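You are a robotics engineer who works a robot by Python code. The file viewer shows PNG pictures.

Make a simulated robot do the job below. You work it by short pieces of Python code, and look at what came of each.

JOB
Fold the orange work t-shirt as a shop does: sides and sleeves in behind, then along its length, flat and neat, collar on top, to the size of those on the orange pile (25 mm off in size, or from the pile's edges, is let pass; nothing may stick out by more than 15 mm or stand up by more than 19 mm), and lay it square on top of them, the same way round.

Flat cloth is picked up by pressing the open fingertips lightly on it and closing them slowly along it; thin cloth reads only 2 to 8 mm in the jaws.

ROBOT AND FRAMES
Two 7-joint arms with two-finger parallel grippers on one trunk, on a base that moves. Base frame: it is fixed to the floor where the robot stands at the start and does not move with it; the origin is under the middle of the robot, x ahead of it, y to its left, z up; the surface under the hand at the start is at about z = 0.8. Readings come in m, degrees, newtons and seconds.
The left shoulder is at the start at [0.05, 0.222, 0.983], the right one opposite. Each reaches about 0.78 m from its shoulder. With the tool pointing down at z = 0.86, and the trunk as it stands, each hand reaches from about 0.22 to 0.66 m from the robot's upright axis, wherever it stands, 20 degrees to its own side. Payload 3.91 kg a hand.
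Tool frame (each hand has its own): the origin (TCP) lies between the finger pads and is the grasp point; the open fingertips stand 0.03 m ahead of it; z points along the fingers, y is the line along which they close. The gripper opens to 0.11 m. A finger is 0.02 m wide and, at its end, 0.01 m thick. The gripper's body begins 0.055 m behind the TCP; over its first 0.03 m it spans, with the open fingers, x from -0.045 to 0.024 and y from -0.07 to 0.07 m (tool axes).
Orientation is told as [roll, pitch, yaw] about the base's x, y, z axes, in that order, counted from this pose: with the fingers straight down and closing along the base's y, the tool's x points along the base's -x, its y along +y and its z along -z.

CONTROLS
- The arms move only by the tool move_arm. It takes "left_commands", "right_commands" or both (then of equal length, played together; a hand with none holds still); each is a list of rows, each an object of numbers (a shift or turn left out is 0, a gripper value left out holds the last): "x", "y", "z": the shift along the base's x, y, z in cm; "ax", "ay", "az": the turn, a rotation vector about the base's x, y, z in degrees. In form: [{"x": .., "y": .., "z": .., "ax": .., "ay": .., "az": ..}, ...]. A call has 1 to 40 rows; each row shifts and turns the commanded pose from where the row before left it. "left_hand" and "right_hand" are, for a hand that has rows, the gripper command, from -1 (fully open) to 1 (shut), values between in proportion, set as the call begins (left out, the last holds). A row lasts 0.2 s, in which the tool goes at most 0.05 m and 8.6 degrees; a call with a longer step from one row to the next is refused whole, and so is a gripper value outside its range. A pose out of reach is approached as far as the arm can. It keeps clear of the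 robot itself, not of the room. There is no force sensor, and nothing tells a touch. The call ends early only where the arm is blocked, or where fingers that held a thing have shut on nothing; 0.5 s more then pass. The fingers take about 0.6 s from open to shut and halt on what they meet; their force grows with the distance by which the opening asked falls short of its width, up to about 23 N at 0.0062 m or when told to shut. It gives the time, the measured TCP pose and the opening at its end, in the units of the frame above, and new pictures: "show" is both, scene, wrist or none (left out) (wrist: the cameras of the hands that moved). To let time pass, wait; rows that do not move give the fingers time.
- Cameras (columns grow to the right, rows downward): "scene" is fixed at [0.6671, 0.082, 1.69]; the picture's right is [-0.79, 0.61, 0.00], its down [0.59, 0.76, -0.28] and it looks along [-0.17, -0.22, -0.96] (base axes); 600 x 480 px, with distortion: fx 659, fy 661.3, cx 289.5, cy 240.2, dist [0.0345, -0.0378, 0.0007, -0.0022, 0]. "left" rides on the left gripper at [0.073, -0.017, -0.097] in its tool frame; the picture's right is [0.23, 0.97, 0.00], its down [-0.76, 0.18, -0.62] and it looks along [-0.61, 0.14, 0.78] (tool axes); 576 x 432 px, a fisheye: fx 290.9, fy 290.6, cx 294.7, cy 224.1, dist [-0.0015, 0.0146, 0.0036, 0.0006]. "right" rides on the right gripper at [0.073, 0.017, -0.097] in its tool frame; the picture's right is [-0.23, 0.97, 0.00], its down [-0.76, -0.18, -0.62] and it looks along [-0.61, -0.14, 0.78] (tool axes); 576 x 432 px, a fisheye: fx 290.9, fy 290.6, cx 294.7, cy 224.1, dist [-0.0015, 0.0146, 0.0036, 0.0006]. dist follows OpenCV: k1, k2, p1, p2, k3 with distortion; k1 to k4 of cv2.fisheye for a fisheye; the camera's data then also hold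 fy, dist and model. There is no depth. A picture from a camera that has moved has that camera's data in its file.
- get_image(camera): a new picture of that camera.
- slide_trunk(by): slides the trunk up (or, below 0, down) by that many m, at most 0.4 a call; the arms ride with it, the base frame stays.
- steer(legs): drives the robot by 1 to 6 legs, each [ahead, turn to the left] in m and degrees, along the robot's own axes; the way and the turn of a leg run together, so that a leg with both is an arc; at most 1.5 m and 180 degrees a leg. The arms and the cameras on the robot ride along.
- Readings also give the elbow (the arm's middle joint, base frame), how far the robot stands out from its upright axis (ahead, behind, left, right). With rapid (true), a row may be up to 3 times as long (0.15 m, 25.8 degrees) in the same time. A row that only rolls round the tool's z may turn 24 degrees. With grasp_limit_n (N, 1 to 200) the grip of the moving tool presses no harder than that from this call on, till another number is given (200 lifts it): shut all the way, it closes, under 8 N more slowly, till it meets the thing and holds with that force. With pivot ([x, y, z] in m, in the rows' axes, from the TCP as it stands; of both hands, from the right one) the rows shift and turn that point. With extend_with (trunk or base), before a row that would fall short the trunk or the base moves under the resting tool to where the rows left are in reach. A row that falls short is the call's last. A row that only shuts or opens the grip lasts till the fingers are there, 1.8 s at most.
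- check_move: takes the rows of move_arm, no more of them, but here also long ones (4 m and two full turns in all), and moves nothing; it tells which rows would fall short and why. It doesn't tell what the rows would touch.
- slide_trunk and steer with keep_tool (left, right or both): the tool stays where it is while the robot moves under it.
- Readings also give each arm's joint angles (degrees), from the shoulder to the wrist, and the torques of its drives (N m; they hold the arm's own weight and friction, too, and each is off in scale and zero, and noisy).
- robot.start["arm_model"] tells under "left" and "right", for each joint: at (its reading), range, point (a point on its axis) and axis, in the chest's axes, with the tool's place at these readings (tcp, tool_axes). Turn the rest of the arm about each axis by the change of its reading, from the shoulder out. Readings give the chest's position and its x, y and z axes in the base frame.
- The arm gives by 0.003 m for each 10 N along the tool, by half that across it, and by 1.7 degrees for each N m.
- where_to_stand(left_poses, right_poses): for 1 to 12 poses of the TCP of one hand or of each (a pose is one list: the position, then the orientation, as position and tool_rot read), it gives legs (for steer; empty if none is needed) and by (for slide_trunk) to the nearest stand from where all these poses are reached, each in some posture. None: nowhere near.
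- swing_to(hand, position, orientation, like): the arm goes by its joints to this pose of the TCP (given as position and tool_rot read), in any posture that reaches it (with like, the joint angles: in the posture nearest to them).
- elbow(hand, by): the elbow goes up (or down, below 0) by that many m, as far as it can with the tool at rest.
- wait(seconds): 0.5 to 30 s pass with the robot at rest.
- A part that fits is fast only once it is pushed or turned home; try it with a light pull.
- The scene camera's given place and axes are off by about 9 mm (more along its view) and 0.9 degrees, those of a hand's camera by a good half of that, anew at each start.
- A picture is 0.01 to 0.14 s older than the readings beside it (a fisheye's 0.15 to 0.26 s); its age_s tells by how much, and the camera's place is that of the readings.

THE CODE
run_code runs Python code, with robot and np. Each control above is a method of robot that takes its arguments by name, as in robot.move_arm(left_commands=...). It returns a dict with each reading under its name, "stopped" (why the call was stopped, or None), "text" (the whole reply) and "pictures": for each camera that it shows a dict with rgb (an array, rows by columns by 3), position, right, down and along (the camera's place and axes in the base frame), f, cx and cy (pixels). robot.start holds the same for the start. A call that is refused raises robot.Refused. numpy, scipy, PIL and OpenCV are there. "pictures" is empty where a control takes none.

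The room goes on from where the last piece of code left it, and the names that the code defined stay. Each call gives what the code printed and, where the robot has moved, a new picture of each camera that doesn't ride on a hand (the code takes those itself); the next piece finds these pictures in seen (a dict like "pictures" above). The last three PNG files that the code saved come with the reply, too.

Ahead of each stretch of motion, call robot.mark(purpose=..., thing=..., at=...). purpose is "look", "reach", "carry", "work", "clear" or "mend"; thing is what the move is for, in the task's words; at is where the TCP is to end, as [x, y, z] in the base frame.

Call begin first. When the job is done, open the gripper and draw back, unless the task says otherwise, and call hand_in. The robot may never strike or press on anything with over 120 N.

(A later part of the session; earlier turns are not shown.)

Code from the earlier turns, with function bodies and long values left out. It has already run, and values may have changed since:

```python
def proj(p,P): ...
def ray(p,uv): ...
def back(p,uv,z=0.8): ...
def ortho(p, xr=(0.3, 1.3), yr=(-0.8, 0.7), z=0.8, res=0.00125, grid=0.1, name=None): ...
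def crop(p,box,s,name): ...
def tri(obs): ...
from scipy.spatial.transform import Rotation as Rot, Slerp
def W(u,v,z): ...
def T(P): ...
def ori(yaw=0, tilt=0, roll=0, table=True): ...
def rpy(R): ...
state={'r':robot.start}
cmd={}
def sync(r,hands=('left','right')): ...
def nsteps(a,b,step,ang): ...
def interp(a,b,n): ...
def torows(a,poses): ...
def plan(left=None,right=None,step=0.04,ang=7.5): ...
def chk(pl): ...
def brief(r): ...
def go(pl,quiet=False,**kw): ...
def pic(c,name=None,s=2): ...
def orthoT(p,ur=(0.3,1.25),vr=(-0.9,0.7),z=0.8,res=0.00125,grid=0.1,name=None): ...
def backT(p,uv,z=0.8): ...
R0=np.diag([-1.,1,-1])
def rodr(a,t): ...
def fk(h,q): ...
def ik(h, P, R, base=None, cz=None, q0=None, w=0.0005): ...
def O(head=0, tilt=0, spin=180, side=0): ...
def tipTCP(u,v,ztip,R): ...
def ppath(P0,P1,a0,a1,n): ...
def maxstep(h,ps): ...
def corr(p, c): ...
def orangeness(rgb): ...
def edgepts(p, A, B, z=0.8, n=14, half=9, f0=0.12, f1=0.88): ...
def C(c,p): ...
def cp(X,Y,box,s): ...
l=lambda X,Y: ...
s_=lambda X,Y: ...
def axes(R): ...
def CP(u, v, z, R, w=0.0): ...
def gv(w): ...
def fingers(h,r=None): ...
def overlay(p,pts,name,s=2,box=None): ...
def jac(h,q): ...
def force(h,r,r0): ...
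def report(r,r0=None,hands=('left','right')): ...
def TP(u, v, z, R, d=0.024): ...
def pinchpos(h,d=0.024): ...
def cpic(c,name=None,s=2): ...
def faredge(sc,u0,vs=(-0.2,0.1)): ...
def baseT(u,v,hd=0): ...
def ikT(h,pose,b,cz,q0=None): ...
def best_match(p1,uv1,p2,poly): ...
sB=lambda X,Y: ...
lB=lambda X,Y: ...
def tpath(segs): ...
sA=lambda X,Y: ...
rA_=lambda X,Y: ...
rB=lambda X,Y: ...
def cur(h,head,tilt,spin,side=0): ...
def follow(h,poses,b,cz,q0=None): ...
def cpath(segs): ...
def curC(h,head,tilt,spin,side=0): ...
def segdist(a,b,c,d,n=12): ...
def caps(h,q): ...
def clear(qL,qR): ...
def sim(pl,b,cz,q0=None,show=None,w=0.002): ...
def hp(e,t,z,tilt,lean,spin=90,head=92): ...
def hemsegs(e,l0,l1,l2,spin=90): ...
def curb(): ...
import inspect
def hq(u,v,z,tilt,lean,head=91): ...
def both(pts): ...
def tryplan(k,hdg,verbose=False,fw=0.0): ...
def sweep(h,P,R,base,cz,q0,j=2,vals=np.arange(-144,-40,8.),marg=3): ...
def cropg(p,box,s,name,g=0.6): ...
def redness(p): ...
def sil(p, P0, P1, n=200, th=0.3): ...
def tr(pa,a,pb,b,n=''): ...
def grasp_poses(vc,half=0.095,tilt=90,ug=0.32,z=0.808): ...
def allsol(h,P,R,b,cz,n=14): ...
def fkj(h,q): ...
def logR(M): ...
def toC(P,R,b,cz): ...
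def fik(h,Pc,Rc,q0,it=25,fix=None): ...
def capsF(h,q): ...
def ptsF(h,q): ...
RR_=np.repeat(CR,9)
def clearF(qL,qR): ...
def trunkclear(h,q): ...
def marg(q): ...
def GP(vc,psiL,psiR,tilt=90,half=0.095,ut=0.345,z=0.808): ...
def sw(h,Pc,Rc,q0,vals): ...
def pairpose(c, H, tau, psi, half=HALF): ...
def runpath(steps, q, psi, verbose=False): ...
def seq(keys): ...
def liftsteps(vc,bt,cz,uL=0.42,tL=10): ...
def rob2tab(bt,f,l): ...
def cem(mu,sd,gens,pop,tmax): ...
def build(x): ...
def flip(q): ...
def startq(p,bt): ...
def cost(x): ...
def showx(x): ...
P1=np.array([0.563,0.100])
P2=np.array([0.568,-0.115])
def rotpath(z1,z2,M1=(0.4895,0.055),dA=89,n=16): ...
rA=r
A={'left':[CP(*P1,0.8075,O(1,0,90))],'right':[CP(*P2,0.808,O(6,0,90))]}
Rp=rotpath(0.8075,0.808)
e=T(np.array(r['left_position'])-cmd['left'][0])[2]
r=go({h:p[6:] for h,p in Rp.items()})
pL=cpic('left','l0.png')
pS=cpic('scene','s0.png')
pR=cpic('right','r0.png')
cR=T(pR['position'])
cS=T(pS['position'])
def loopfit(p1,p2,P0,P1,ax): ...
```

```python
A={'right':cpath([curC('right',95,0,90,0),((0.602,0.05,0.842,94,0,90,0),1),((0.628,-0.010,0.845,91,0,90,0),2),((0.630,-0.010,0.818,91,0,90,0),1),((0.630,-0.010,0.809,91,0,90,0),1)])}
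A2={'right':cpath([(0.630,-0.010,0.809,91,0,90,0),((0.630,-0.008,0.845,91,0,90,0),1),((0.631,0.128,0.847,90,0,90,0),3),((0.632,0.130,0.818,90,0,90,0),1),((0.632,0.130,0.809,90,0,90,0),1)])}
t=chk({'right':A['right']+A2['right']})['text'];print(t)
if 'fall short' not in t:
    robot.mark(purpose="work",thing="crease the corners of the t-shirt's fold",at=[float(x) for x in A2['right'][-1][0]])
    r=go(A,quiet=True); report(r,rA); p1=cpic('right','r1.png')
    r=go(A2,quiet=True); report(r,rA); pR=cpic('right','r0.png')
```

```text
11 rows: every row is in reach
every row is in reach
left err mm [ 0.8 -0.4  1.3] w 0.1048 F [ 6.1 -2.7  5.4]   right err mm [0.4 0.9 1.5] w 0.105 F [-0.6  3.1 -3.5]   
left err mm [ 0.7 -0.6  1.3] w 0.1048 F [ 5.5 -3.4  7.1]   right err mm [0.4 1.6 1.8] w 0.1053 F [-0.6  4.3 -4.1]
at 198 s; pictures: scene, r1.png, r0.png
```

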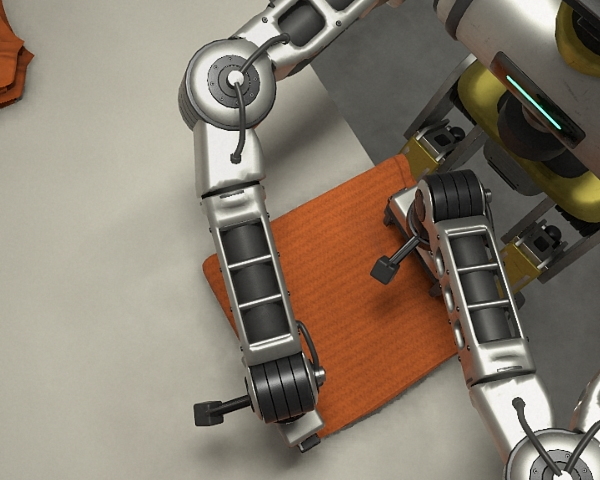

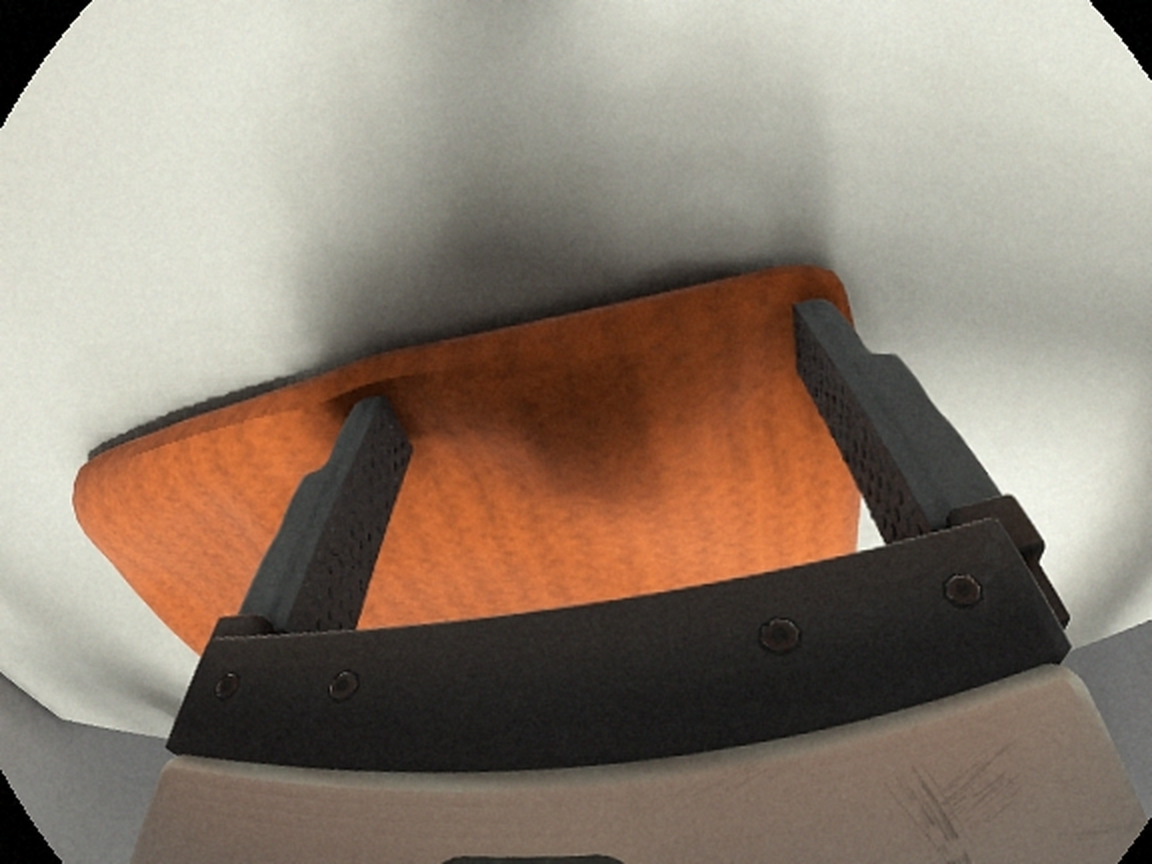

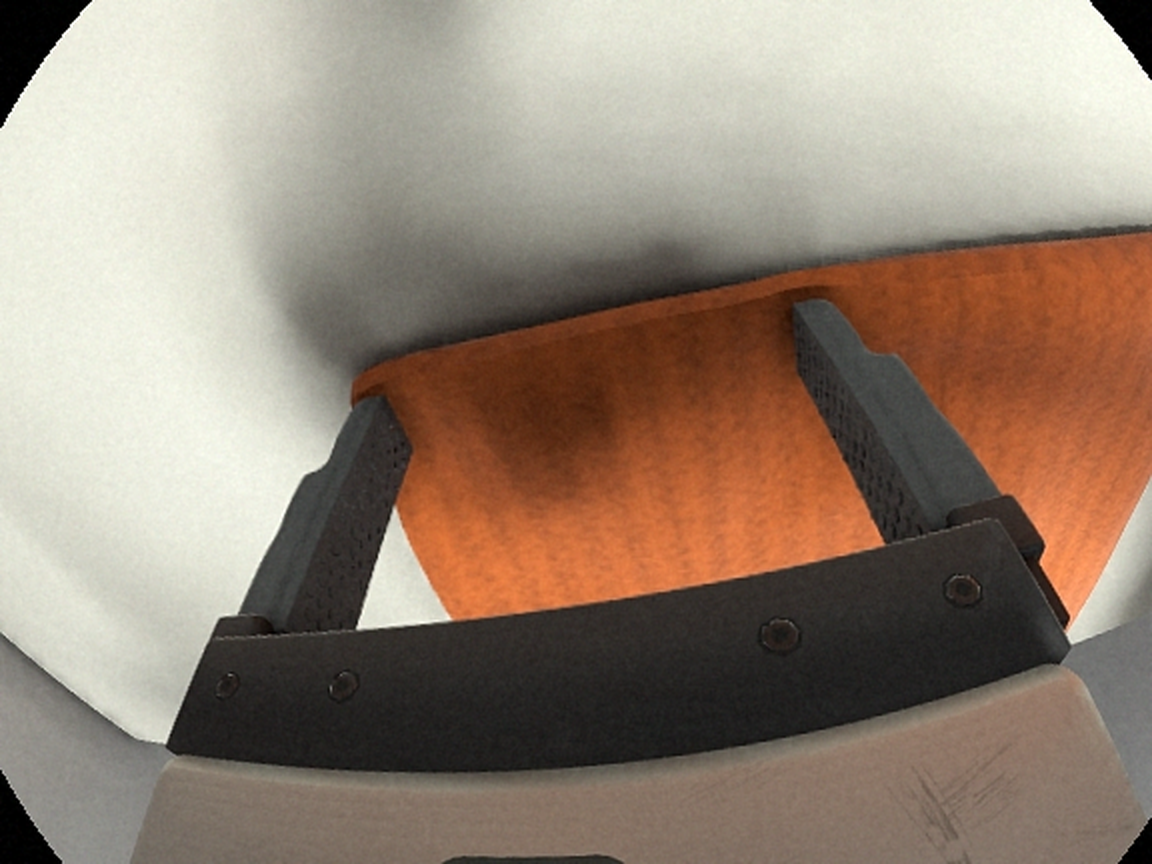

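```python
VC=0.057; HALF=0.105
def pairpose(c,H,tau,psi,half=None):
    half=half or HALF; out={}; a=np.radians(H)
    for h,s,sp in (('right',1,270),('left',-1,90)):
        R=O(H,tau,sp,psi[h]); out[h]=TP(c[0]-s*half*np.sin(a),c[1]+s*half*np.cos(a),c[2],R,d=0.018)
    return out
names=['th','ua','dv','cz','pL','pR','sL','sR','t0','uA','tA','u1','v1','t1','H1','f2','l2','t2','z2','f3','l3','t3','z3','hF','vF','fC','lC','tC']
lo_=np.array([60,-0.10,0.28,1.08,5,0,-130,-141,77,0.30,45,0.24,-0.03,0,-22,0.3,-0.3,-30,1.16,0.3,-0.3,-50,1.16,-18,-0.45,0.5,-0.2,-60])
hi_=np.array([100,0.14,0.55,1.225,32,22,-40,-115,92,0.38,70,0.42,0.05,50,0,0.65,0.15,45,1.25,0.7,0.15,30,1.25,0,-0.32,0.68,0.0,-20])
def build(x):
    p=dict(zip(names,x)); bt=(p['ua'],VC-p['dv'],p['th']); cz=p['cz']; psi={'left':p['pL'],'right':p['pR']}
    bF=(0.245,p['vF'],p['hF']); Hend=-182-p['hF']+p['th']
    H2=p['H1']+(Hend-p['H1'])/3; H3=p['H1']+2*(Hend-p['H1'])/3
    keys=[((0.283,VC,0.80),0,p['t0'],bt,cz),(((0.335,VC,0.805),0,p['t0'],bt,cz),1),(((p['uA'],VC,0.95),0,p['tA'],bt,cz),3),(((p['u1'],VC+p['v1'],1.15),p['H1'],p['t1'],bt,cz),4),
      (((*rob2tab(bt,p['f2'],p['l2']),p['z2']),H2,p['t2'],bt,cz),2),(((*rob2tab(bt,p['f3'],p['l3']),p['z3']),H3,p['t3'],bt,cz),2),
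      (((*rob2tab(bt,p['fC'],p['lC']),1.19),Hend,p['tC'],bt,cz),3)]
    S=seq(keys)
    c0=((*rob2tab(bF,p['fC'],p['lC']),1.19),-182,p['tC'],bF,cz)
    keys=[c0,(c0,1),(((1.03,-0.596,1.14),-182,-80,bF,cz),3),(((0.90,-0.591,0.99),-182,-62,bF,cz),2),(((0.757,-0.586,0.853),-182,-65,bF,cz),2)]
    return p,bt,psi,S,seq(keys)
def startq(p,bt):
    psi={'left':p['pL'],'right':p['pR']}; P=pairpose((0.283,VC,0.80),0,p['t0'],psi); b=baseT(*bt)
    qL,eL=fik('left',*toC(*P['left'],b,p['cz']),[30,-5,p['sL'],70,-36,-20,150],30,fix=2)
    qR,eR=fik('right',*toC(*P['right'],b,p['cz']),[60,-4,p['sR'],40,-135,100,52],30,fix=2)
    return {'left':qL,'right':qR},max(eL,eR)
def wallclear(q,bt,cz):
    a=np.radians(bt[2]); out=9; tab=9
    for h in q:
        P=ptsF(h,q[h]); v=bt[1]+P[:,0]*np.sin(a)+P[:,1]*np.cos(a); u=bt[0]+P[:,0]*np.cos(a)-P[:,1]*np.sin(a); z=P[:,2]+cz
        out=min(out,(v-RR_+0.853).min())
        tab=min(tab,(np.hypot(np.maximum(0.355-u,0),np.maximum(z-0.80,0))-RR_)[:27].min())
    return out,tab
def cost(x,pert=None):
    p,bt,psi,S,S2=build(x); q,e=startq(p,bt)
    c=e*1000+max(0,q['left'][5]+10)*0.05; steps=[((0.283,VC,0.80),0,p['t0'],bt,p['cz'])]+S+S2
    for i,(cc,H,tau,b_,cz) in enumerate(steps):
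        P=pairpose(cc,H,tau,psi); b=baseT(*b_)
        for h in q:
            qn,n=fik(h,*toC(*P[h],b,cz),q[h],7); d=np.abs(qn-q[h]).max(); q[h]=qn
            m,m4=marg(qn)
            c+=min(max(0,n-0.001),0.1)*100+max(0,10-m)**2*0.01+max(0,10-m4)**2*0.005+max(0,d-50)*0.02
            if i<3: c+=max(0,0.05-trunkclear(h,qn))*10
        c+=max(0,0.045-clearF(q['left'],q['right'])[0])**2*1000
        if i>len(S) or i<3:
            w,tb=wallclear(q,b_,cz); c+=max(0,0.035-w)**2*1000+max(0,0.03-tb)**2*1000
    c+=0.002*(90-p['t0'])**2*0.5+0.0003*(p['pL']**2+p['pR']**2)*0.5+0.002*p['H1']**2*0.1+2*max(0,0.33-p['u1'])
    return c
def showx(x):
    p,bt,psi,S,S2=build(x); q,e=startq(p,bt); print(e,dict(zip(names,np.round(x,3).tolist())))
    return runpath([((0.283,VC,0.80),0,p['t0'],bt,p['cz'])]+S+S2,q,psi,True)
mu=np.array([87,0.05,0.39,1.19,20,12,-88,-137,80,0.355,60,0.29,-0.01,15,-15,0.43,0.0,-10,1.18,0.5,-0.1,-15,1.18,-12,-0.36,0.6,-0.1,-40]); sd=(hi_-lo_)*0.12
best,mu,sd,g=cem(mu,sd,100,60,55); print(g,best[0])
```

```text
28 12.530792242626136
at 198 s; pictures: none, as the robot has not moved
```

```python
b2,mu,sd,g=cem(mu,np.maximum(sd,(hi_-lo_)*0.03),100,60,55); print(g,b2[0])
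if b2[0]<best[0]: best=b2
q,w=showx(best[1])
```

```text
29 12.077041844199558
4.7613577076992305e-05 {'th': 90.213, 'ua': 0.097, 'dv': 0.436, 'cz': 1.08, 'pL': 27.03, 'pR': 21.693, 'sL': -93.797, 'sR': -136.832, 't0': 77.194, 'uA': 0.301, 'tA': 48.526, 'u1': 0.28, 'v1': -0.027, 't1': 0.772, 'H1': -17.779, 'f2': 0.524, 'l2': -0.15, 't2': -17.821, 'z2': 1.162, 'f3': 0.506, 'l3': -0.214, 't3': -36.995, 'z3': 1.167, 'hF': -14.545, 'vF': -0.32, 'fC': 0.551, 'lC': -0.107, 'tC': -48.98}
0 [0.28, 0.06, 0.8] 0 77 L [41, 15, -93, 107, -29, -32, 157] 0 [-0.19, -0.14, 0.86] R [83, -5, -136, 60, -122, 107, 57] 0 [0.27, -0.04, 1.03] (0.047, 'body', 'fore') 0.08
1 [0.34, 0.06, 0.8] 0 77 L [42, 5, -94, 99, -27, -34, 157] 0 [-0.13, -0.13, 0.86] R [87, 2, -138, 69, -124, 106, 60] 0 [0.32, -0.03, 1.05] (0.054, 'body', 'fore') 0.08
2 [0.32, 0.06, 0.85] 0 67 L [58, 4, -96, 109, -3, -49, 147] 0 [-0.13, -0.08, 0.92] R [96, 7, -131, 80, -120, 105, 60] 0 [0.34, -0.03, 1.1] (0.055, 'body', 'fore') 0.08
3 [0.31, 0.06, 0.9] 0 58 L [71, 1, -93, 115, 17, -61, 141] 0 [-0.12, -0.05, 0.99] R [104, 13, -125, 86, -115, 103, 59] 0 [0.37, -0.04, 1.14] (0.051, 'body', 'fore') 0.08
4 [0.3, 0.06, 0.95] 0 48 L [83, 0, -87, 116, 37, -69, 135] 0 [-0.1, -0.03, 1.05] R [110, 17, -118, 89, -110, 102, 56] 0 [0.39, -0.05, 1.17] (0.044, 'body', 'fore') 0.08
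5 [0.3, 0.05, 1.0] -4 36 L [95, -2, -79, 112, 59, -76, 122] 0 [-0.1, -0.03, 1.11] R [115, 23, -110, 89, -102, 102, 55] 0 [0.42, -0.07, 1.19] (0.042, 'body', 'fore') 0.09
6 [0.29, 0.04, 1.05] -8 24 L [104, -4, -73, 105, 75, -84, 109] 0 [-0.08, -0.05, 1.16] R [119, 28, -104, 88, -95, 102, 56] 0 [0.45, -0.09, 1.21] (0.043, 'body', 'fore') 0.09
7 [0.29, 0.04, 1.1] -13 12 L [113, -8, -68, 95, 87, -94, 96] 0 [-0.07, -0.07, 1.2] R [123, 33, -98, 85, -88, 103, 58] 0 [0.46, -0.11, 1.22] (0.047, 'body', 'fore') 0.09
8 [0.28, 0.03, 1.15] -17 0 L [122, -11, -66, 84, 93, -104, 82] 0 [-0.05, -0.09, 1.24] R [126, 36, -93, 82, -83, 103, 61] 0 [0.48, -0.12, 1.23] (0.055, 'body', 'fore') 0.08
9 [0.26, 0.09, 1.16] -27 -8 L [120, -6, -69, 81, 89, -105, 59] 0 [-0.07, -0.08, 1.24] R [123, 32, -92, 69, -84, 97, 66] 0 [0.46, -0.11, 1.22] (0.067, 'body', 'fore') 0.13
10 [0.24, 0.14, 1.16] -37 -17 L [119, -1, -72, 77, 84, -102, 36] 0 [-0.1, -0.07, 1.23] R [121, 27, -92, 58, -86, 90, 71] 0 [0.44, -0.09, 1.22] (0.082, 'body', 'fore') 0.16
11 [0.28, 0.14, 1.16] -47 -27 L [120, -4, -75, 77, 80, -99, 26] 0 [-0.09, -0.08, 1.24] R [122, 41, -92, 74, -89, 86, 86] 0 [0.5, -0.13, 1.21] (0.107, 'body', 'fore') 0.15
12 [0.31, 0.13, 1.17] -57 -36 L [121, -5, -77, 79, 75, -95, 17] 0 [-0.08, -0.08, 1.24] R [124, 52, -92, 87, -94, 81, 99] 0 [0.54, -0.17, 1.19] (0.113, 'body', 'wr') 0.14
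13 [0.27, 0.14, 1.17] -64 -40 L [119, 4, -77, 86, 73, -90, 8] 0 [-0.13, -0.07, 1.23] R [125, 48, -93, 90, -99, 81, 113] 0 [0.53, -0.16, 1.2] (0.113, 'body', 'wr') 0.16
14 [0.24, 0.16, 1.18] -70 -44 L [117, 13, -77, 91, 72, -85, -1] 0 [-0.18, -0.07, 1.22] R [126, 43, -94, 91, -104, 83, 126] 0 [0.51, -0.14, 1.21] (0.113, 'body', 'wr') 0.18
15 [0.2, 0.17, 1.19] -77 -48 L [114, 22, -75, 94, 71, -78, -14] 0 [-0.22, -0.08, 1.2] R [126, 37, -95, 91, -108, 86, 138] 0 [0.48, -0.13, 1.23] (0.113, 'body', 'wr') 0.21
16 [0.75, -0.56, 1.19] -182 -48 L [114, 22, -75, 94, 71, -78, -14] 0 [0.62, -0.09, 1.2] R [126, 37, -95, 91, -108, 86, 138] 0 [0.39, -0.76, 1.23] (0.113, 'body', 'wr') 0.21
17 [0.84, -0.57, 1.17] -182 -59 L [109, 20, -81, 83, 59, -64, -22] 0 [0.63, -0.1, 1.18] R [118, 30, -98, 77, -121, 70, 142] 0 [0.43, -0.73, 1.21] (0.113, 'body', 'wr') 0.24
18 [0.94, -0.58, 1.16] -182 -69 L [103, 15, -84, 65, 49, -47, -30] 0 [0.64, -0.13, 1.15] R [109, 18, -99, 54, -131, 52, 145] 0 [0.48, -0.69, 1.18] (0.113, 'body', 'wr') 0.24
19 [1.03, -0.6, 1.14] -182 -80 L [98, -2, -85, 23, 57, -21, -54] 0 [0.63, -0.22, 1.13] R [99, -3, -97, 8, -132, 26, 138] 25 [0.53, -0.58, 1.12] (0.121, 'body', 'wr') 0.21
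20 [0.97, -0.59, 1.06] -182 -71 L [97, 13, -94, 61, 39, -35, -17] 0 [0.64, -0.14, 1.12] R [101, 15, -105, 48, -139, 43, 156] 0 [0.5, -0.68, 1.13] (0.113, 'body', 'wr') 0.25
21 [0.9, -0.59, 0.99] -182 -62 L [92, 18, -95, 79, 35, -45, -6] 0 [0.65, -0.11, 1.09] R [100, 27, -108, 72, -141, 53, 162] 0 [0.47, -0.73, 1.13] (0.113, 'body', 'wr') 0.26
22 [0.83, -0.59, 0.92] -182 -63 L [84, 21, -97, 95, 16, -56, 8] 0 [0.65, -0.1, 1.05] R [87, 39, -100, 94, -160, 63, 171] 0 [0.43, -0.78, 1.07] (0.113, 'body', 'wr') 0.25
23 [0.76, -0.59, 0.85] -182 -65 L [74, 20, -102, 104, 0, -67, 17] 0 [0.64, -0.1, 1.0] R [80, 48, -98, 106, -163, 67, 171] 43 [0.39, -0.8, 1.04] (0.119, 'body', 'wr') 0.2
at 198 s; pictures: none, as the robot has not moved
```

```python
def laysteps(hF,vF,cz,uF=0.245,back=0.13,tC=-40,tE=-62):
    bF=(uF,vF,hF); bB=(*rob2tab(bF,-back,0),hF)
    c0=((*rob2tab(bF,0.58,-0.10),1.19),-182,tC,bF,cz)
    return seq([c0,(c0,1),(((1.03,-0.596,1.135),-182,-80,bF,cz),4),(((0.90,-0.591,0.99),-182,-62,bF,cz),3),(((0.90,-0.591,0.99),-182,-62,bB,cz),2),(((0.757,-0.586,0.853),-182,tE,bB,cz),3),(((0.70,-0.585,0.885),-182,tE,bB,cz),1)])
rows=[]
for pL_,pR_ in [(20,12),(20,0),(28,12),(12,8)]:
  for hF in (0,-6,-12,-18):
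    for vF in (-0.33,-0.37,-0.41,-0.45):
      for cz in (1.12,1.19):
        psi={'left':pL_,'right':pR_}; q={'left':np.array([110,16,-92,86,72,-68,-6.]),'right':np.array([108,36,-93,84,-110,72,132.])}
        me=0;mw=9;mm=99;m4=999
        for cc,H,tau,b_,cz_ in laysteps(hF,vF,cz):
            P=pairpose(cc,H,tau,psi); b=baseT(*b_)
            for h in q:
                q[h],n=fik(h,*toC(*P[h],b,cz_),q[h],12); me=max(me,n); mm=min(mm,marg(q[h])[0]); m4=min(m4,q[h][3])
            mw=min(mw,wallclear(q,b_,cz_)[0])
        rows.append((round(me,4),round(mw,3),round(mm),round(m4),pL_,pR_,hF,vF,cz))
rows.sort(key=lambda x:-min(x[1]*200,x[2],x[3]/3)+x[0]*1000)
for x in rows[:25]: print([float(y) for y in x])
```

```text
[0.0159, -0.007, 1.0, 8.0, 20.0, 12.0, -12.0, -0.37, 1.12]
[0.0159, -0.007, 1.0, 8.0, 28.0, 12.0, -12.0, -0.37, 1.12]
[0.0152, -0.013, 1.0, 8.0, 12.0, 8.0, -12.0, -0.37, 1.12]
[0.0221, 0.021, 1.0, 8.0, 20.0, 12.0, -12.0, -0.33, 1.12]
[0.0221, 0.021, 1.0, 8.0, 28.0, 12.0, -12.0, -0.33, 1.12]
[0.0172, -0.022, 1.0, 8.0, 20.0, 0.0, -12.0, -0.37, 1.12]
[0.0109, -0.055, 1.0, 8.0, 20.0, 0.0, -12.0, -0.41, 1.12]
[0.0153, -0.044, 1.0, 8.0, 12.0, 8.0, -12.0, -0.41, 1.12]
[0.0259, 0.008, 4.0, 8.0, 20.0, 0.0, -12.0, -0.33, 1.12]
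[0.0208, -0.024, 1.0, 8.0, 28.0, 12.0, -6.0, -0.37, 1.12]
[0.0183, -0.037, 1.0, 8.0, 20.0, 12.0, -12.0, -0.41, 1.12]
[0.0183, -0.037, 1.0, 8.0, 28.0, 12.0, -12.0, -0.41, 1.12]
[0.0211, -0.024, 1.0, 8.0, 20.0, 12.0, -6.0, -0.37, 1.12]
[0.0282, 0.025, 1.0, 8.0, 12.0, 8.0, -12.0, -0.33, 1.12]
[0.0146, -0.068, 1.0, 8.0, 20.0, 0.0, -6.0, -0.41, 1.12]
[0.0211, -0.041, 1.0, 8.0, 20.0, 0.0, -6.0, -0.37, 1.12]
[0.012, -0.095, 1.0, 8.0, 20.0, 0.0, -12.0, -0.45, 1.12]
[0.025, -0.033, 1.0, 8.0, 20.0, 0.0, -12.0, -0.37, 1.19]
[0.0206, -0.056, 1.0, 8.0, 12.0, 8.0, -6.0, -0.41, 1.12]
[0.0261, -0.031, 1.0, 8.0, 12.0, 8.0, -6.0, -0.37, 1.12]
[0.0337, 0.007, 1.0, 8.0, 20.0, 0.0, -12.0, -0.33, 1.19]
[0.0237, -0.048, 1.0, 8.0, 20.0, 12.0, -6.0, -0.41, 1.12]
[0.0237, -0.048, 1.0, 8.0, 28.0, 12.0, -6.0, -0.41, 1.12]
[0.0187, -0.073, 1.0, 8.0, 20.0, 0.0, -12.0, -0.41, 1.19]
[0.0296, -0.023, 1.0, 8.0, 20.0, 0.0, -6.0, -0.37, 1.19]
at 198 s; pictures: none, as the robot has not moved
```

```python
def laysteps(hF,vF,cz,uF=0.245,uP=1.04,tC=-60,tE=-62):
    bF=(uF,vF,hF)
    c0=((*rob2tab(bF,0.62,-0.09),1.19),-182,tC,bF,cz)
    return seq([c0,(c0,1),(((uP,-0.596,1.135),-182,-85,bF,cz),4),(((0.90,-0.591,0.99),-182,-62,bF,cz),3),(((0.757,-0.586,0.853),-182,tE,bF,cz),3),(((0.71,-0.585,0.88),-182,tE,bF,cz),1)])
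def laytest(psi,hF,vF,cz,s3,verbose=False,**kw):
    S=laysteps(hF,vF,cz,**kw)
    q={'left':np.array([110,16,-92,86,62,-58,-6.]),'right':np.array([60,10,s3,84,10,-60,-40.])}
    cc,H,tau,b_,cz_=S[0]; q['right'],_=fik('right',*toC(*pairpose(cc,H,tau,psi)['right'],baseT(*b_),cz_),q['right'],40,fix=2)
    if verbose: return runpath(S,q,psi,True)
    me=0;mw=9;mm=99;m4=999;mt=9
    for cc,H,tau,b_,cz_ in S:
        P=pairpose(cc,H,tau,psi); b=baseT(*b_)
        for h in q:
            q[h],n=fik(h,*toC(*P[h],b,cz_),q[h],25); me=max(me,n); mm=min(mm,marg(q[h])[0]); m4=min(m4,q[h][3])
        w,tb=wallclear(q,b_,cz_); mw=min(mw,w); mt=min(mt,tb)
    return round(me,4),round(mw,3),round(mt,3),round(mm),round(m4)
rows=[]
for pL_,pR_ in [(20,12),(25,8),(14,8)]:
  for hF in (-3,-6,-9,-12):
    for vF in (-0.39,-0.42,-0.45,-0.48):
      for cz in (1.15,1.19):
        for s3 in (-25,-45):
          rows.append((*laytest({'left':pL_,'right':pR_},hF,vF,cz,s3),pL_,pR_,hF,vF,cz,s3))
rows.sort(key=lambda x:-min(x[1]*200,x[2]*200,x[3],x[4]/3)+x[0]*1000)
for x in rows[:15]: print([float(y) for y in x])
x=rows[0]; laytest({'left':x[5],'right':x[6]},*x[7:],verbose=True)
```

```text
[0.0002, 0.062, 0.06, 21.0, 28.0, 20.0, 12.0, -9.0, -0.39, 1.19, -25.0]
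[0.0002, 0.041, 0.039, 18.0, 29.0, 20.0, 12.0, -9.0, -0.39, 1.15, -25.0]
[0.0002, 0.039, 0.058, 23.0, 30.0, 25.0, 8.0, -9.0, -0.39, 1.19, -25.0]
[0.0002, 0.039, 0.062, 20.0, 30.0, 14.0, 8.0, -9.0, -0.39, 1.19, -25.0]
[0.0002, 0.038, 0.06, 21.0, 29.0, 20.0, 12.0, -9.0, -0.42, 1.19, -25.0]
[0.0002, 0.027, 0.042, 14.0, 18.0, 20.0, 12.0, -6.0, -0.39, 1.15, -25.0]
[0.0002, 0.026, 0.06, 19.0, 32.0, 20.0, 12.0, -6.0, -0.42, 1.19, -25.0]
[0.0002, 0.042, 0.06, 12.0, 15.0, 20.0, 12.0, -6.0, -0.39, 1.19, -25.0]
[0.0002, 0.025, 0.032, 18.0, 30.0, 20.0, 12.0, -9.0, -0.42, 1.15, -25.0]
[0.0002, 0.025, 0.058, 23.0, 32.0, 25.0, 8.0, -9.0, -0.42, 1.19, -25.0]
[0.0002, 0.025, 0.062, 23.0, 32.0, 14.0, 8.0, -9.0, -0.42, 1.19, -25.0]
[0.0002, 0.024, 0.047, 20.0, 31.0, 25.0, 8.0, -9.0, -0.39, 1.15, -25.0]
[0.0002, 0.024, 0.047, 20.0, 31.0, 14.0, 8.0, -9.0, -0.39, 1.15, -25.0]
[0.0002, 0.029, 0.058, 14.0, 14.0, 25.0, 8.0, -6.0, -0.39, 1.19, -25.0]
[0.0002, 0.038, 0.038, 19.0, 14.0, 25.0, 8.0, -12.0, -0.39, 1.15, -25.0]
0 [0.84, -0.58, 1.19] -182 -60 L [110, 24, -97, 95, 51, -58, -7] 0 [0.6, -0.12, 1.29] R [61, 15, -25, 96, 9, -94, -67] 0 [0.51, -0.73, 1.07] (0.127, 'body', 'wr') 0.23
1 [0.89, -0.58, 1.18] -182 -66 L [106, 21, -100, 86, 41, -50, -6] 0 [0.61, -0.13, 1.26] R [60, 14, -26, 87, 5, -78, -66] 0 [0.51, -0.72, 1.06] (0.127, 'body', 'wr') 0.23
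2 [0.94, -0.59, 1.16] -182 -72 L [100, 17, -101, 75, 31, -42, -4] 0 [0.62, -0.15, 1.24] R [61, 11, -27, 75, 0, -62, -63] 0 [0.51, -0.71, 1.07] (0.128, 'body', 'wr') 0.23
3 [0.99, -0.59, 1.15] -182 -78 L [95, 11, -100, 59, 19, -33, -1] 0 [0.63, -0.18, 1.21] R [64, 7, -27, 58, -6, -44, -57] 0 [0.53, -0.69, 1.08] (0.127, 'body', 'wr') 0.22
4 [1.04, -0.6, 1.14] -182 -85 L [88, 0, -97, 32, 3, -18, 5] 0 [0.62, -0.24, 1.18] R [73, 0, -25, 28, -25, -21, -41] 0 [0.55, -0.66, 1.12] (0.128, 'body', 'wr') 0.22
5 [0.99, -0.59, 1.09] -182 -77 L [87, 10, -99, 55, 11, -31, 2] 0 [0.63, -0.19, 1.17] R [58, 5, -24, 55, -11, -38, -57] 0 [0.52, -0.68, 1.05] (0.127, 'body', 'wr') 0.21
6 [0.95, -0.59, 1.04] -182 -69 L [86, 14, -100, 69, 15, -39, 3] 0 [0.63, -0.17, 1.17] R [49, 9, -24, 70, -6, -50, -61] 0 [0.49, -0.7, 1.01] (0.127, 'body', 'wr') 0.2
7 [0.9, -0.59, 0.99] -182 -62 L [83, 17, -101, 78, 19, -45, 4] 0 [0.62, -0.15, 1.15] R [41, 13, -25, 81, -3, -59, -63] 0 [0.46, -0.71, 0.98] (0.127, 'body', 'wr') 0.18
8 [0.85, -0.59, 0.94] -182 -62 L [77, 19, -102, 87, 8, -51, 11] 0 [0.62, -0.14, 1.12] R [30, 16, -24, 91, -6, -58, -60] 0 [0.41, -0.72, 0.95] (0.127, 'body', 'wr') 0.16
9 [0.8, -0.59, 0.9] -182 -62 L [70, 20, -104, 92, 0, -58, 17] 0 [0.61, -0.14, 1.09] R [18, 18, -24, 98, -11, -55, -56] 0 [0.35, -0.72, 0.93] (0.127, 'body', 'wr') 0.14
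10 [0.76, -0.59, 0.85] -182 -62 L [63, 19, -107, 95, -9, -63, 22] 0 [0.59, -0.14, 1.06] R [7, 20, -23, 102, -17, -49, -51] 0 [0.3, -0.72, 0.91] (0.127, 'body', 'wr') 0.12
11 [0.71, -0.58, 0.88] -182 -62 L [64, 20, -107, 107, -8, -74, 20] 0 [0.59, -0.13, 1.06] R [0, 24, -22, 115, -16, -55, -51] 0 [0.26, -0.74, 0.92] (0.127, 'body', 'wr') 0.12
at 198 s; pictures: none, as the robot has not moved
```

```python
names=['th','ua','dv','cz','pL','pR','sL','sR','t0','t0R','uA','tA','u1','v1','t1','H1','f2','l2','t2','z2','f3','l3','t3','z3']
lo_=np.array([65,-0.10,0.28,1.165,12,7,-130,-140,76,78,0.31,45,0.27,-0.03,0,-20,0.3,-0.3,-30,1.16,0.3,-0.3,-50,1.16])
hi_=np.array([100,0.14,0.55,1.205,26,15,-40,-115,90,92,0.38,70,0.42,0.04,50,0,0.65,0.15,45,1.22,0.7,0.15,30,1.22])
def pairpose(c,H,tau,psi,half=None):
    half=half or HALF; out={}; a=np.radians(H)
    for h,s,sp in (('right',1,270),('left',-1,90)):
        t=tau[h] if isinstance(tau,dict) else tau
        R=O(H,t,sp,psi[h]); out[h]=TP(c[0]-s*half*np.sin(a),c[1]+s*half*np.cos(a),c[2],R,d=0.018)
    return out
def build(x):
    p=dict(zip(names,x)); bt=(p['ua'],VC-p['dv'],p['th']); cz=p['cz']; psi={'left':p['pL'],'right':p['pR']}
    Hend=-182+9+p['th']
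    H2=p['H1']+(Hend-p['H1'])/3; H3=p['H1']+2*(Hend-p['H1'])/3
    keys=[((0.283,VC,0.80),0,p['t0'],bt,cz),(((0.335,VC,0.805),0,p['t0'],bt,cz),1),(((p['uA'],VC,0.95),0,p['tA'],bt,cz),3),(((p['u1'],VC+p['v1'],1.15),p['H1'],p['t1'],bt,cz),4),
      (((*rob2tab(bt,p['f2'],p['l2']),p['z2']),H2,p['t2'],bt,cz),2),(((*rob2tab(bt,p['f3'],p['l3']),p['z3']),H3,p['t3'],bt,cz),2),
      (((*rob2tab(bt,0.58,-0.09),1.19),Hend,-45,bt,cz),3)]
    S=[keys[0]]+seq(keys); d=p['t0R']-p['t0']
    S=[(s[0],s[1],{'left':s[2],'right':s[2]+d*w},s[3],s[4]) for s,w in zip(S,[1,1,0.66,0.33]+[0]*30)]
    return p,bt,psi,S
def startq(p,bt,S):
    psi={'left':p['pL'],'right':p['pR']}; P=pairpose(*S[0][:3],psi); b=baseT(*bt)
    qL,eL=fik('left',*toC(*P['left'],b,p['cz']),[30,-5,p['sL'],70,-36,-20,150],30,fix=2)
    qR,eR=fik('right',*toC(*P['right'],b,p['cz']),[60,-4,p['sR'],40,45,-100,-128],30,fix=2)
    return {'left':qL,'right':qR},max(eL,eR)
def cost(x):
    p,bt,psi,S=build(x); q,e=startq(p,bt,S)
    c=e*1000+max(0,q['left'][5]+12)*0.05
    for i,(cc,H,tau,b_,cz) in enumerate(S):
        P=pairpose(cc,H,tau,psi); b=baseT(*b_)
        for h in q:
            qn,n=fik(h,*toC(*P[h],b,cz),q[h],7); d=np.abs(qn-q[h]).max(); q[h]=qn
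            m,m4=marg(qn)
            c+=min(max(0,n-0.001),0.1)*100+max(0,12-m)**2*0.01+max(0,16-m4)**2*0.005+max(0,d-50)*0.02
            if i<3: c+=max(0,0.06-trunkclear(h,qn))*10
        c+=max(0,0.05-clearF(q['left'],q['right'])[0])**2*1000
    c+=0.001*((90-p['t0'])**2+(90-p['t0R'])**2)+0.0002*p['H1']**2+2*max(0,0.36-p['u1'])
    return c
def showx(x):
    p,bt,psi,S=build(x); q,e=startq(p,bt,S); print(e,dict(zip(names,np.round(x,3).tolist())))
    return runpath(S,q,psi,True)
src=inspect.getsource(runpath).replace("int(tau)","(tau if not isinstance(tau,dict) else (int(tau['left']),int(tau['right'])))"); exec(src)
mu=np.array([88,0.075,0.40,1.18,20,12,-90,-137,79,82,0.35,58,0.29,-0.01,12,-15,0.46,-0.05,-10,1.18,0.5,-0.1,-25,1.18]); sd=(hi_-lo_)*0.15
best,mu,sd,g=cem(mu,sd,100,50,57); print(g,best[0]); q,w=showx(best[1])
```

```text
61 0.645665019255973
2.9267063449186913e-05 {'th': 85.529, 'ua': 0.042, 'dv': 0.4, 'cz': 1.173, 'pL': 18.441, 'pR': 14.939, 'sL': -86.615, 'sR': -135.485, 't0': 76.141, 't0R': 78.009, 'uA': 0.347, 'tA': 53.233, 'u1': 0.275, 'v1': -0.014, 't1': 7.529, 'H1': -18.896, 'f2': 0.476, 'l2': -0.122, 't2': -6.367, 'z2': 1.181, 'f3': 0.535, 'l3': -0.039, 't3': -10.244, 'z3': 1.162}
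0 [0.28, 0.06, 0.8] 0 (76, 78) L [26, 8, -86, 87, -44, -15, 160] 0 [-0.19, -0.14, 0.91] R [65, -8, -135, 40, 48, -103, -125] 0 [0.23, -0.05, 1.04] (0.047, 'body', 'fore') 0.06
1 [0.34, 0.06, 0.8] 0 (76, 78) L [27, -1, -87, 77, -43, -16, 159] 0 [-0.14, -0.14, 0.91] R [69, 0, -136, 50, 47, -102, -121] 0 [0.27, -0.04, 1.06] (0.057, 'body', 'fore') 0.06
2 [0.34, 0.06, 0.85] 0 (68, 69) L [48, -2, -101, 89, -16, -35, 155] 0 [-0.12, -0.06, 0.97] R [81, 8, -131, 70, 50, -103, -118] 0 [0.32, -0.02, 1.12] (0.064, 'body', 'fore') 0.09
3 [0.34, 0.06, 0.9] 0 (60, 61) L [62, -6, -102, 96, 5, -46, 149] 0 [-0.1, -0.02, 1.03] R [90, 16, -126, 83, 54, -102, -119] 0 [0.36, -0.03, 1.17] (0.062, 'body', 'fore') 0.1
4 [0.35, 0.06, 0.95] 0 (53, 53) L [74, -11, -99, 98, 24, -54, 143] 0 [-0.08, -0.01, 1.09] R [98, 23, -121, 91, 58, -101, -122] 0 [0.39, -0.04, 1.2] (0.056, 'body', 'fore') 0.1
5 [0.33, 0.05, 1.0] -4 (41, 41) L [88, -10, -93, 102, 49, -59, 131] 0 [-0.08, 0.01, 1.16] R [103, 28, -113, 92, 67, -101, -124] 0 [0.42, -0.06, 1.23] (0.05, 'body', 'fore') 0.11
6 [0.31, 0.05, 1.05] -9 (30, 30) L [99, -9, -87, 101, 70, -67, 117] 0 [-0.08, 0.0, 1.22] R [108, 33, -105, 92, 76, -102, -124] 0 [0.43, -0.07, 1.25] (0.048, 'body', 'fore') 0.11
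7 [0.29, 0.05, 1.1] -14 (18, 18) L [107, -10, -81, 96, 86, -78, 103] 0 [-0.08, -0.01, 1.26] R [112, 36, -99, 90, 85, -103, -122] 0 [0.45, -0.09, 1.26] (0.05, 'body', 'up') 0.11
8 [0.27, 0.04, 1.15] -18 (7, 7) L [115, -11, -76, 90, 96, -90, 92] 0 [-0.08, -0.02, 1.3] R [115, 39, -92, 88, 92, -103, -119] 0 [0.46, -0.1, 1.28] (0.06, 'body', 'fore') 0.1
9 [0.24, 0.08, 1.17] -30 (0, 0) L [114, -1, -75, 92, 97, -95, 71] 0 [-0.13, -0.01, 1.3] R [114, 33, -91, 78, 93, -101, -110] 0 [0.43, -0.09, 1.28] (0.081, 'body', 'fore') 0.12
10 [0.2, 0.12, 1.18] -41 (-6, -6) L [113, 7, -75, 93, 96, -98, 50] 0 [-0.17, -0.0, 1.3] R [115, 28, -90, 70, 93, -99, -100] 0 [0.41, -0.08, 1.29] (0.102, 'body', 'fore') 0.16
11 [0.16, 0.15, 1.17] -53 (-8, -8) L [109, 18, -75, 95, 94, -96, 29] 0 [-0.23, 0.0, 1.27] R [114, 22, -92, 65, 91, -97, -88] 0 [0.38, -0.06, 1.29] (0.118, 'body', 'wr') 0.21
12 [0.12, 0.19, 1.16] -64 (-10, -10) L [105, 26, -74, 92, 92, -93, 6] 0 [-0.27, -0.0, 1.25] R [113, 16, -93, 59, 90, -97, -76] 0 [0.35, -0.05, 1.29] (0.118, 'body', 'wr') 0.23
13 [0.14, 0.2, 1.17] -72 (-21, -21) L [106, 24, -76, 92, 84, -90, -2] 0 [-0.26, -0.0, 1.26] R [114, 25, -93, 72, 85, -90, -62] 0 [0.4, -0.07, 1.29] (0.118, 'body', 'wr') 0.24
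14 [0.16, 0.21, 1.18] -79 (-33, -33) L [106, 23, -78, 92, 76, -84, -10] 0 [-0.25, -0.0, 1.26] R [115, 32, -94, 84, 78, -84, -48] 0 [0.43, -0.08, 1.28] (0.118, 'body', 'wr') 0.24
15 [0.18, 0.23, 1.19] -87 (-45, -45) L [105, 23, -80, 92, 67, -75, -17] 0 [-0.25, 0.0, 1.25] R [116, 37, -96, 93, 67, -81, -34] 0 [0.45, -0.1, 1.28] (0.118, 'body', 'wr') 0.24
at 198 s; pictures: none, as the robot has not moved
```

```python
XB=best[1].copy(); p,bt,psi,S=build(XB); qS,_=startq(p,bt,S); print(bt,psi)
# hover: same orientation, higher and a little farther back for the left
def hoverposes(dz):
    P=pairpose((0.283,VC,0.80+dz),0,{'left':p['t0']-0.08*dz*1000,'right':p['t0R']},psi); return P
qH={h:qS[h].copy() for h in qS}; bW=baseT(*bt)
for dz in np.linspace(0.02,0.22,11):
    P=hoverposes(dz)
    for h in qH: qH[h],n=fik(h,*toC(*P[h],bW,p['cz']),qH[h],20)
    print(round(dz,2),qH['left'].astype(int),qH['right'].astype(int),round(n,4),clearF(qH['left'],qH['right']))
b0,cz0=curb()
def fkW(h,q,b,cz):
    P,Rm,_,_=fkj(h,q); B=Rot.from_euler('z',b[2],degrees=True).as_matrix()
    return B@P+np.array([b[0],b[1],cz]),Rot.from_matrix(B@Rm@R0.T)
for h in ('left','right'):
    P,R=fkW(h,state['r'][h+'_joint angles'],b0,cz0); print(h,(P-cmd[h][0]).round(4),np.degrees((R*cmd[h][1].inv()).magnitude()).round(2), T(fkW(h,qH[h],b0,cz0)[0]).round(3))
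```

```text
(np.float64(0.0423481299020681), np.float64(-0.3429657266517578), np.float64(85.52878767150936)) {'left': np.float64(18.441073856971514), 'right': np.float64(14.939169183169987)}
0.02 [ 33   9 -92  92 -35 -22 158] [  69   -6 -134   47   49 -106 -123] 0.0 (0.047, 'body', 'fore')
0.04 [ 39   9 -96  97 -27 -28 155] [  73   -4 -133   53   49 -108 -122] 0.0 (0.047, 'body', 'fore')
0.06 [ 44   9 -98 101 -21 -33 153] [  76   -3 -132   58   50 -110 -122] 0.0 (0.046, 'body', 'fore')
0.08 [ 48   8 -99 104 -14 -37 151] [  79   -1 -131   62   51 -112 -122] 0.0 (0.045, 'body', 'fore')
0.1 [ 53   7 -99 108  -8 -41 149] [  83    0 -131   66   53 -114 -122] 0.0001 (0.044, 'body', 'fore')
0.12 [ 57   7 -99 110  -2 -45 148] [  87    0 -133   69   57 -113 -121] 0.0 (0.045, 'body', 'fore')
0.14 [ 61   6 -98 113   2 -49 147] [  91    0 -133   72   60 -114 -121] 0.0 (0.044, 'body', 'fore')
0.16 [ 65   5 -97 115   8 -52 146] [  95    0 -134   75   63 -113 -121] 0.0 (0.043, 'body', 'fore')
0.18 [ 69   4 -95 116  14 -55 145] [  98    0 -135   77   65 -114 -121] 0.0001 (0.041, 'body', 'fore')
0.2 [ 72   3 -93 117  19 -57 144] [ 102    0 -135   79   67 -113 -122] 0.0 (0.038, 'body', 'fore')
0.22 [ 76   2 -91 118  25 -59 143] [ 105    0 -135   81   69 -114 -123] 0.0001 (0.034, 'body', 'up')
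left [-0.0003  0.0038  0.0011] 0.33 [ 0.506 -0.142  0.96 ]
right [0.0005 0.0066 0.0022] 0.36 [ 0.71  -0.089  0.954]
at 198 s; pictures: none, as the robot has not moved
```

```python
def hoverposes(dz):
    return pairpose((0.283,VC,0.80+dz),0,{'left':p['t0']-80*dz,'right':p['t0R']-90*dz},psi)
qH={h:qS[h].copy() for h in qS}
for dz in np.linspace(0.02,0.22,11):
    P=hoverposes(dz)
    for h in qH: qH[h],n=fik(h,*toC(*P[h],bW,p['cz']),qH[h],20)
print(qH['left'].astype(int),qH['right'].astype(int),clearF(qH['left'],qH['right']))
lift={'left':[(cmd['left'][0]+W(0.005*k,0.012*k,0.035*k),cmd['left'][1]) for k in (1,2,3)],'right':[(cmd['right'][0]+W(-0.003*k,-0.02*k,0.035*k),cmd['right'][1]) for k in (1,2,3)]}
q1={}
for h in lift:
    q=np.array(state['r'][h+'_joint angles'],float)
    for P in lift[h]: q,n=fik(h,*toC(*P,b0,cz0),q,20)
    q1[h]=q
print(q1)
def jpath(h,wps,n=400):
    wps=np.array(wps,float); s=np.linspace(0,len(wps)-1,n)
    Q=np.array([np.interp(s,np.arange(len(wps)),wps[:,j]) for j in range(7)]).T
    Ps=[fkW(h,q,b0,cz0) for q in Q]
    d=[0]+[max(np.linalg.norm(Ps[i+1][0]-Ps[i][0])/0.046,np.degrees((Ps[i+1][1]*Ps[i][1].inv()).magnitude())/8.1) for i in range(n-1)]
    return Q,Ps,np.cumsum(d)
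JP={h:jpath(h,[q1[h],qH[h]]) for h in q1}
for h in JP: print(h,JP[h][2][-1])
N=int(np.ceil(max(JP[h][2][-1] for h in JP)))
PL={h:[JP[h][1][int(np.searchsorted(JP[h][2],JP[h][2][-1]*k/N-1e-9))] for k in range(1,N+1)] for h in JP}
def simF(pl,q,b,cz,show=1):
    q={h:np.array(q[h],float) for h in q}; n=len(next(iter(pl.values())))
    for i in range(n):
        e={}
        for h in pl: q[h],e[h]=fik(h,*toC(*pl[h][i],b,cz),q[h],15)
        if i%show==0 or i==n-1:
            zmin={h:round(float((ptsF(h,q[h])[:,2]-RR_).min()+cz),3) for h in q}
            print(i,'L',q['left'].astype(int).tolist(),'R',q['right'].astype(int).tolist(),{h:round(e[h]*1000) for h in e},{h:T(pl[h][i][0]).round(2).tolist() for h in pl},zmin,clearF(q['left'],q['right']),round(min(trunkclear(h,q[h]) for h in q),2))
    return q
q=simF(PL,q1,b0,cz0,2)
```

```text
[ 76   2 -91 118  25 -59 143] [ 102   14 -115   87   63 -113 -125] (0.042, 'body', 'fore')
{'left': array([ 97.93037559,  22.53772067, -89.36221921, 135.35297668,
       -82.23305381,  87.36696049, 103.17493948]), 'right': array([ 105.78631853,   13.06393029, -105.49573214,   85.1788563 ,
        -73.43526314,   79.92582273,   78.04941225])}
left 26.850588703524885
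right 31.313862865269197
0 L [95, 21, -87, 134, -79, 84, 104] R [103, 13, -102, 85, -72, 76, 72] {'left': 0, 'right': 0} {'left': [0.38, 0.07, 0.94], 'right': [0.61, 0.09, 0.94]} {'left': 0.897, 'right': 0.898} (0.084, 'cam', 'body') 0.06
2 L [90, 20, -85, 133, -73, 77, 108] R [98, 14, -97, 85, -70, 69, 63] {'left': 0, 'right': 0} {'left': [0.35, 0.04, 0.95], 'right': [0.6, 0.13, 0.95]} {'left': 0.903, 'right': 0.905} (0.095, 'cam', 'body') 0.05
4 L [85, 18, -82, 132, -69, 71, 113] R [93, 15, -91, 85, -69, 61, 54] {'left': 0, 'right': 0} {'left': [0.33, 0.01, 0.96], 'right': [0.59, 0.17, 0.96]} {'left': 0.918, 'right': 0.922} (0.085, 'fore', 'body') 0.01
6 L [81, 17, -80, 131, -65, 64, 118] R [88, 15, -86, 85, -69, 50, 46] {'left': 0, 'right': 0} {'left': [0.31, -0.02, 0.98], 'right': [0.59, 0.2, 0.99]} {'left': 0.941, 'right': 0.951} (0.07, 'fore', 'body') -0.01
8 L [77, 15, -78, 130, -63, 56, 124] R [85, 15, -82, 86, -73, 38, 40] {'left': 0, 'right': 0} {'left': [0.3, -0.05, 1.0], 'right': [0.61, 0.23, 1.02]} {'left': 0.968, 'right': 0.978} (0.073, 'fore', 'body') -0.01
10 L [74, 13, -77, 129, -62, 48, 131] R [85, 15, -83, 86, -84, 23, 45] {'left': 0, 'right': 0} {'left': [0.29, -0.07, 1.03], 'right': [0.64, 0.24, 1.04]} {'left': 0.973, 'right': 0.991} (0.063, 'body', 'up') -0.01
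12 L [72, 12, -77, 128, -62, 40, 139] R [85, 16, -85, 86, -125, 17, 78] {'left': 0, 'right': 0} {'left': [0.3, -0.1, 1.05], 'right': [0.69, 0.24, 1.06]} {'left': 0.963, 'right': 1.0} (0.033, 'fing', 'up') -0.01
14 L [71, 11, -78, 127, -63, 29, 149] R [75, 14, -72, 86, -152, 30, 86] {'left': 0, 'right': 0} {'left': [0.32, -0.12, 1.07], 'right': [0.73, 0.21, 1.06]} {'left': 0.961, 'right': 0.982} (-0.001, 'fing', 'up') -0.0
16 L [74, 10, -81, 126, -66, 17, 161] R [73, 14, -69, 86, -163, 42, 84] {'left': 0, 'right': 7} {'left': [0.34, -0.13, 1.08], 'right': [0.77, 0.18, 1.05]} {'left': 0.974, 'right': 0.97} (-0.027, 'fing', 'up') 0.01
18 L [85, 10, -90, 125, -62, 0, 171] R [103, 13, -111, 87, -162, 49, 122] {'left': 0, 'right': 0} {'left': [0.36, -0.15, 1.09], 'right': [0.79, 0.14, 1.04]} {'left': 1.004, 'right': 0.994} (-0.027, 'fing', 'up') 0.03
20 L [93, 8, -97, 123, -47, -14, 171] R [106, 12, -117, 87, -152, 58, 114] {'left': 0, 'right': 0} {'left': [0.39, -0.16, 1.09], 'right': [0.8, 0.1, 1.02]} {'left': 1.011, 'right': 0.988} (-0.023, 'fing', 'up') 0.05
22 L [96, 6, -100, 122, -34, -23, 171] R [108, 11, -121, 87, -141, 67, 104] {'left': 0, 'right': 0} {'left': [0.42, -0.17, 1.08], 'right': [0.8, 0.06, 1.0]} {'left': 1.015, 'right': 0.968} (-0.005, 'fing', 'up') 0.06
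24 L [98, 4, -102, 121, -21, -30, 171] R [110, 9, -124, 87, -131, 75, 94] {'left': 0, 'right': 0} {'left': [0.45, -0.17, 1.06], 'right': [0.79, 0.02, 0.98]} {'left': 0.996, 'right': 0.949} (0.013, 'body', 'up') 0.07
26 L [99, 2, -104, 120, -8, -36, 171] R [111, 8, -127, 87, -122, 82, 84] {'left': 0, 'right': 0} {'left': [0.47, -0.17, 1.04], 'right': [0.77, -0.02, 0.97]} {'left': 0.975, 'right': 0.935} (0.018, 'body', 'up') 0.08
28 L [100, 0, -105, 119, 4, -41, 171] R [112, 8, -128, 87, -113, 90, 74] {'left': 0, 'right': 0} {'left': [0.49, -0.16, 1.01], 'right': [0.75, -0.05, 0.96]} {'left': 0.953, 'right': 0.927} (0.034, 'body', 'up') 0.08
30 L [100, 0, -106, 118, 17, -46, 171] R [112, 7, -130, 87, -105, 97, 63] {'left': 0, 'right': 0} {'left': [0.5, -0.15, 0.98], 'right': [0.72, -0.08, 0.96]} {'left': 0.931, 'right': 0.921} (0.054, 'body', 'fore') 0.08
31 L [100, -1, -107, 118, 23, -49, 171] R [113, 7, -131, 87, -102, 100, 59] {'left': 0, 'right': 0} {'left': [0.51, -0.14, 0.96], 'right': [0.71, -0.09, 0.96]} {'left': 0.922, 'right': 0.921} (0.058, 'body', 'fore') 0.08
at 198 s; pictures: none, as the robot has not moved
```

```python
A={'left':cpath([curC('left',90,0,90,0),((0.386,0.06,0.85,90,0,90,0),1),((0.44,0.20,0.93,95,10,90,0),4),((0.47,0.28,0.95,100,15,90,0),2)]),
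   'right':cpath([curC('right',90,0,90,0),((0.631,0.125,0.85,90,0,90,0),1),((0.60,-0.02,0.93,85,0,90,0),4),((0.58,-0.10,0.95,80,0,90,0),2)])}
q=simF(A,{h:state['r'][h+'_joint angles'] for h in A},b0,cz0,3)
t=chk(A)['text'];print(t)
if 'fall short' not in t:
    robot.mark(purpose="clear",thing="the folded t-shirt",at=[float(x) for x in A['left'][-1][0]])
    r=go(A)
    pL=cpic('left','l0.png'); pR=cpic('right','r0.png'); pS=cpic('scene')
    orthoT(pS,(0.26,0.70),(-0.15,0.25),0.81,0.0005,0.05,'o3.png')
```

```text
0 L [90, 14, -98, 133, -95, 83, 109] R [97, 1, -108, 71, -76, 75, 76] {'left': 0, 'right': 0} {'left': [0.39, 0.06, 0.88], 'right': [0.63, 0.12, 0.88]} {'left': 0.835, 'right': 0.835} (0.104, 'cam', 'body') 0.06
3 L [100, 33, -93, 134, -82, 92, 93] R [107, 23, -107, 97, -74, 78, 83] {'left': 0, 'right': 0} {'left': [0.43, 0.16, 0.94], 'right': [0.61, 0.02, 0.94]} {'left': 0.895, 'right': 0.895} (0.091, 'cam', 'body') 0.12
6 L [105, 49, -95, 125, -81, 104, 75] R [116, 46, -108, 115, -73, 83, 84] {'left': 0, 'right': 0} {'left': [0.47, 0.27, 0.98], 'right': [0.58, -0.1, 0.98]} {'left': 0.935, 'right': 0.935} (0.208, 'body', 'body') 0.21
7 rows: every row is in reach
every row is in reach
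t 199.6 stopped None base [0.1696, -0.0183, 0.9] chest z 1.1034
  left uvz [0.4709 0.2723 0.9789] rot [-14.6, -0.2, -178.7] w 0.1048 q [105.2, 51.1, -94.0, 126.3, -81.3, 104.9, 75.0] tq [7.24, -1.93, 5.79, -1.89, -0.15, 0.59, -0.07]
  right uvz [ 0.5795 -0.0992  0.9809] rot [-0.2, 0.2, 161.5] w 0.105 q [117.5, 45.6, -109.2, 115.7, -72.6, 82.8, 85.0] tq [10.0, -1.23, 6.58, -2.74, -0.01, -0.06, -0.1]
at 200 s; pictures: scene, l0.png, r0.png, o3.png
```

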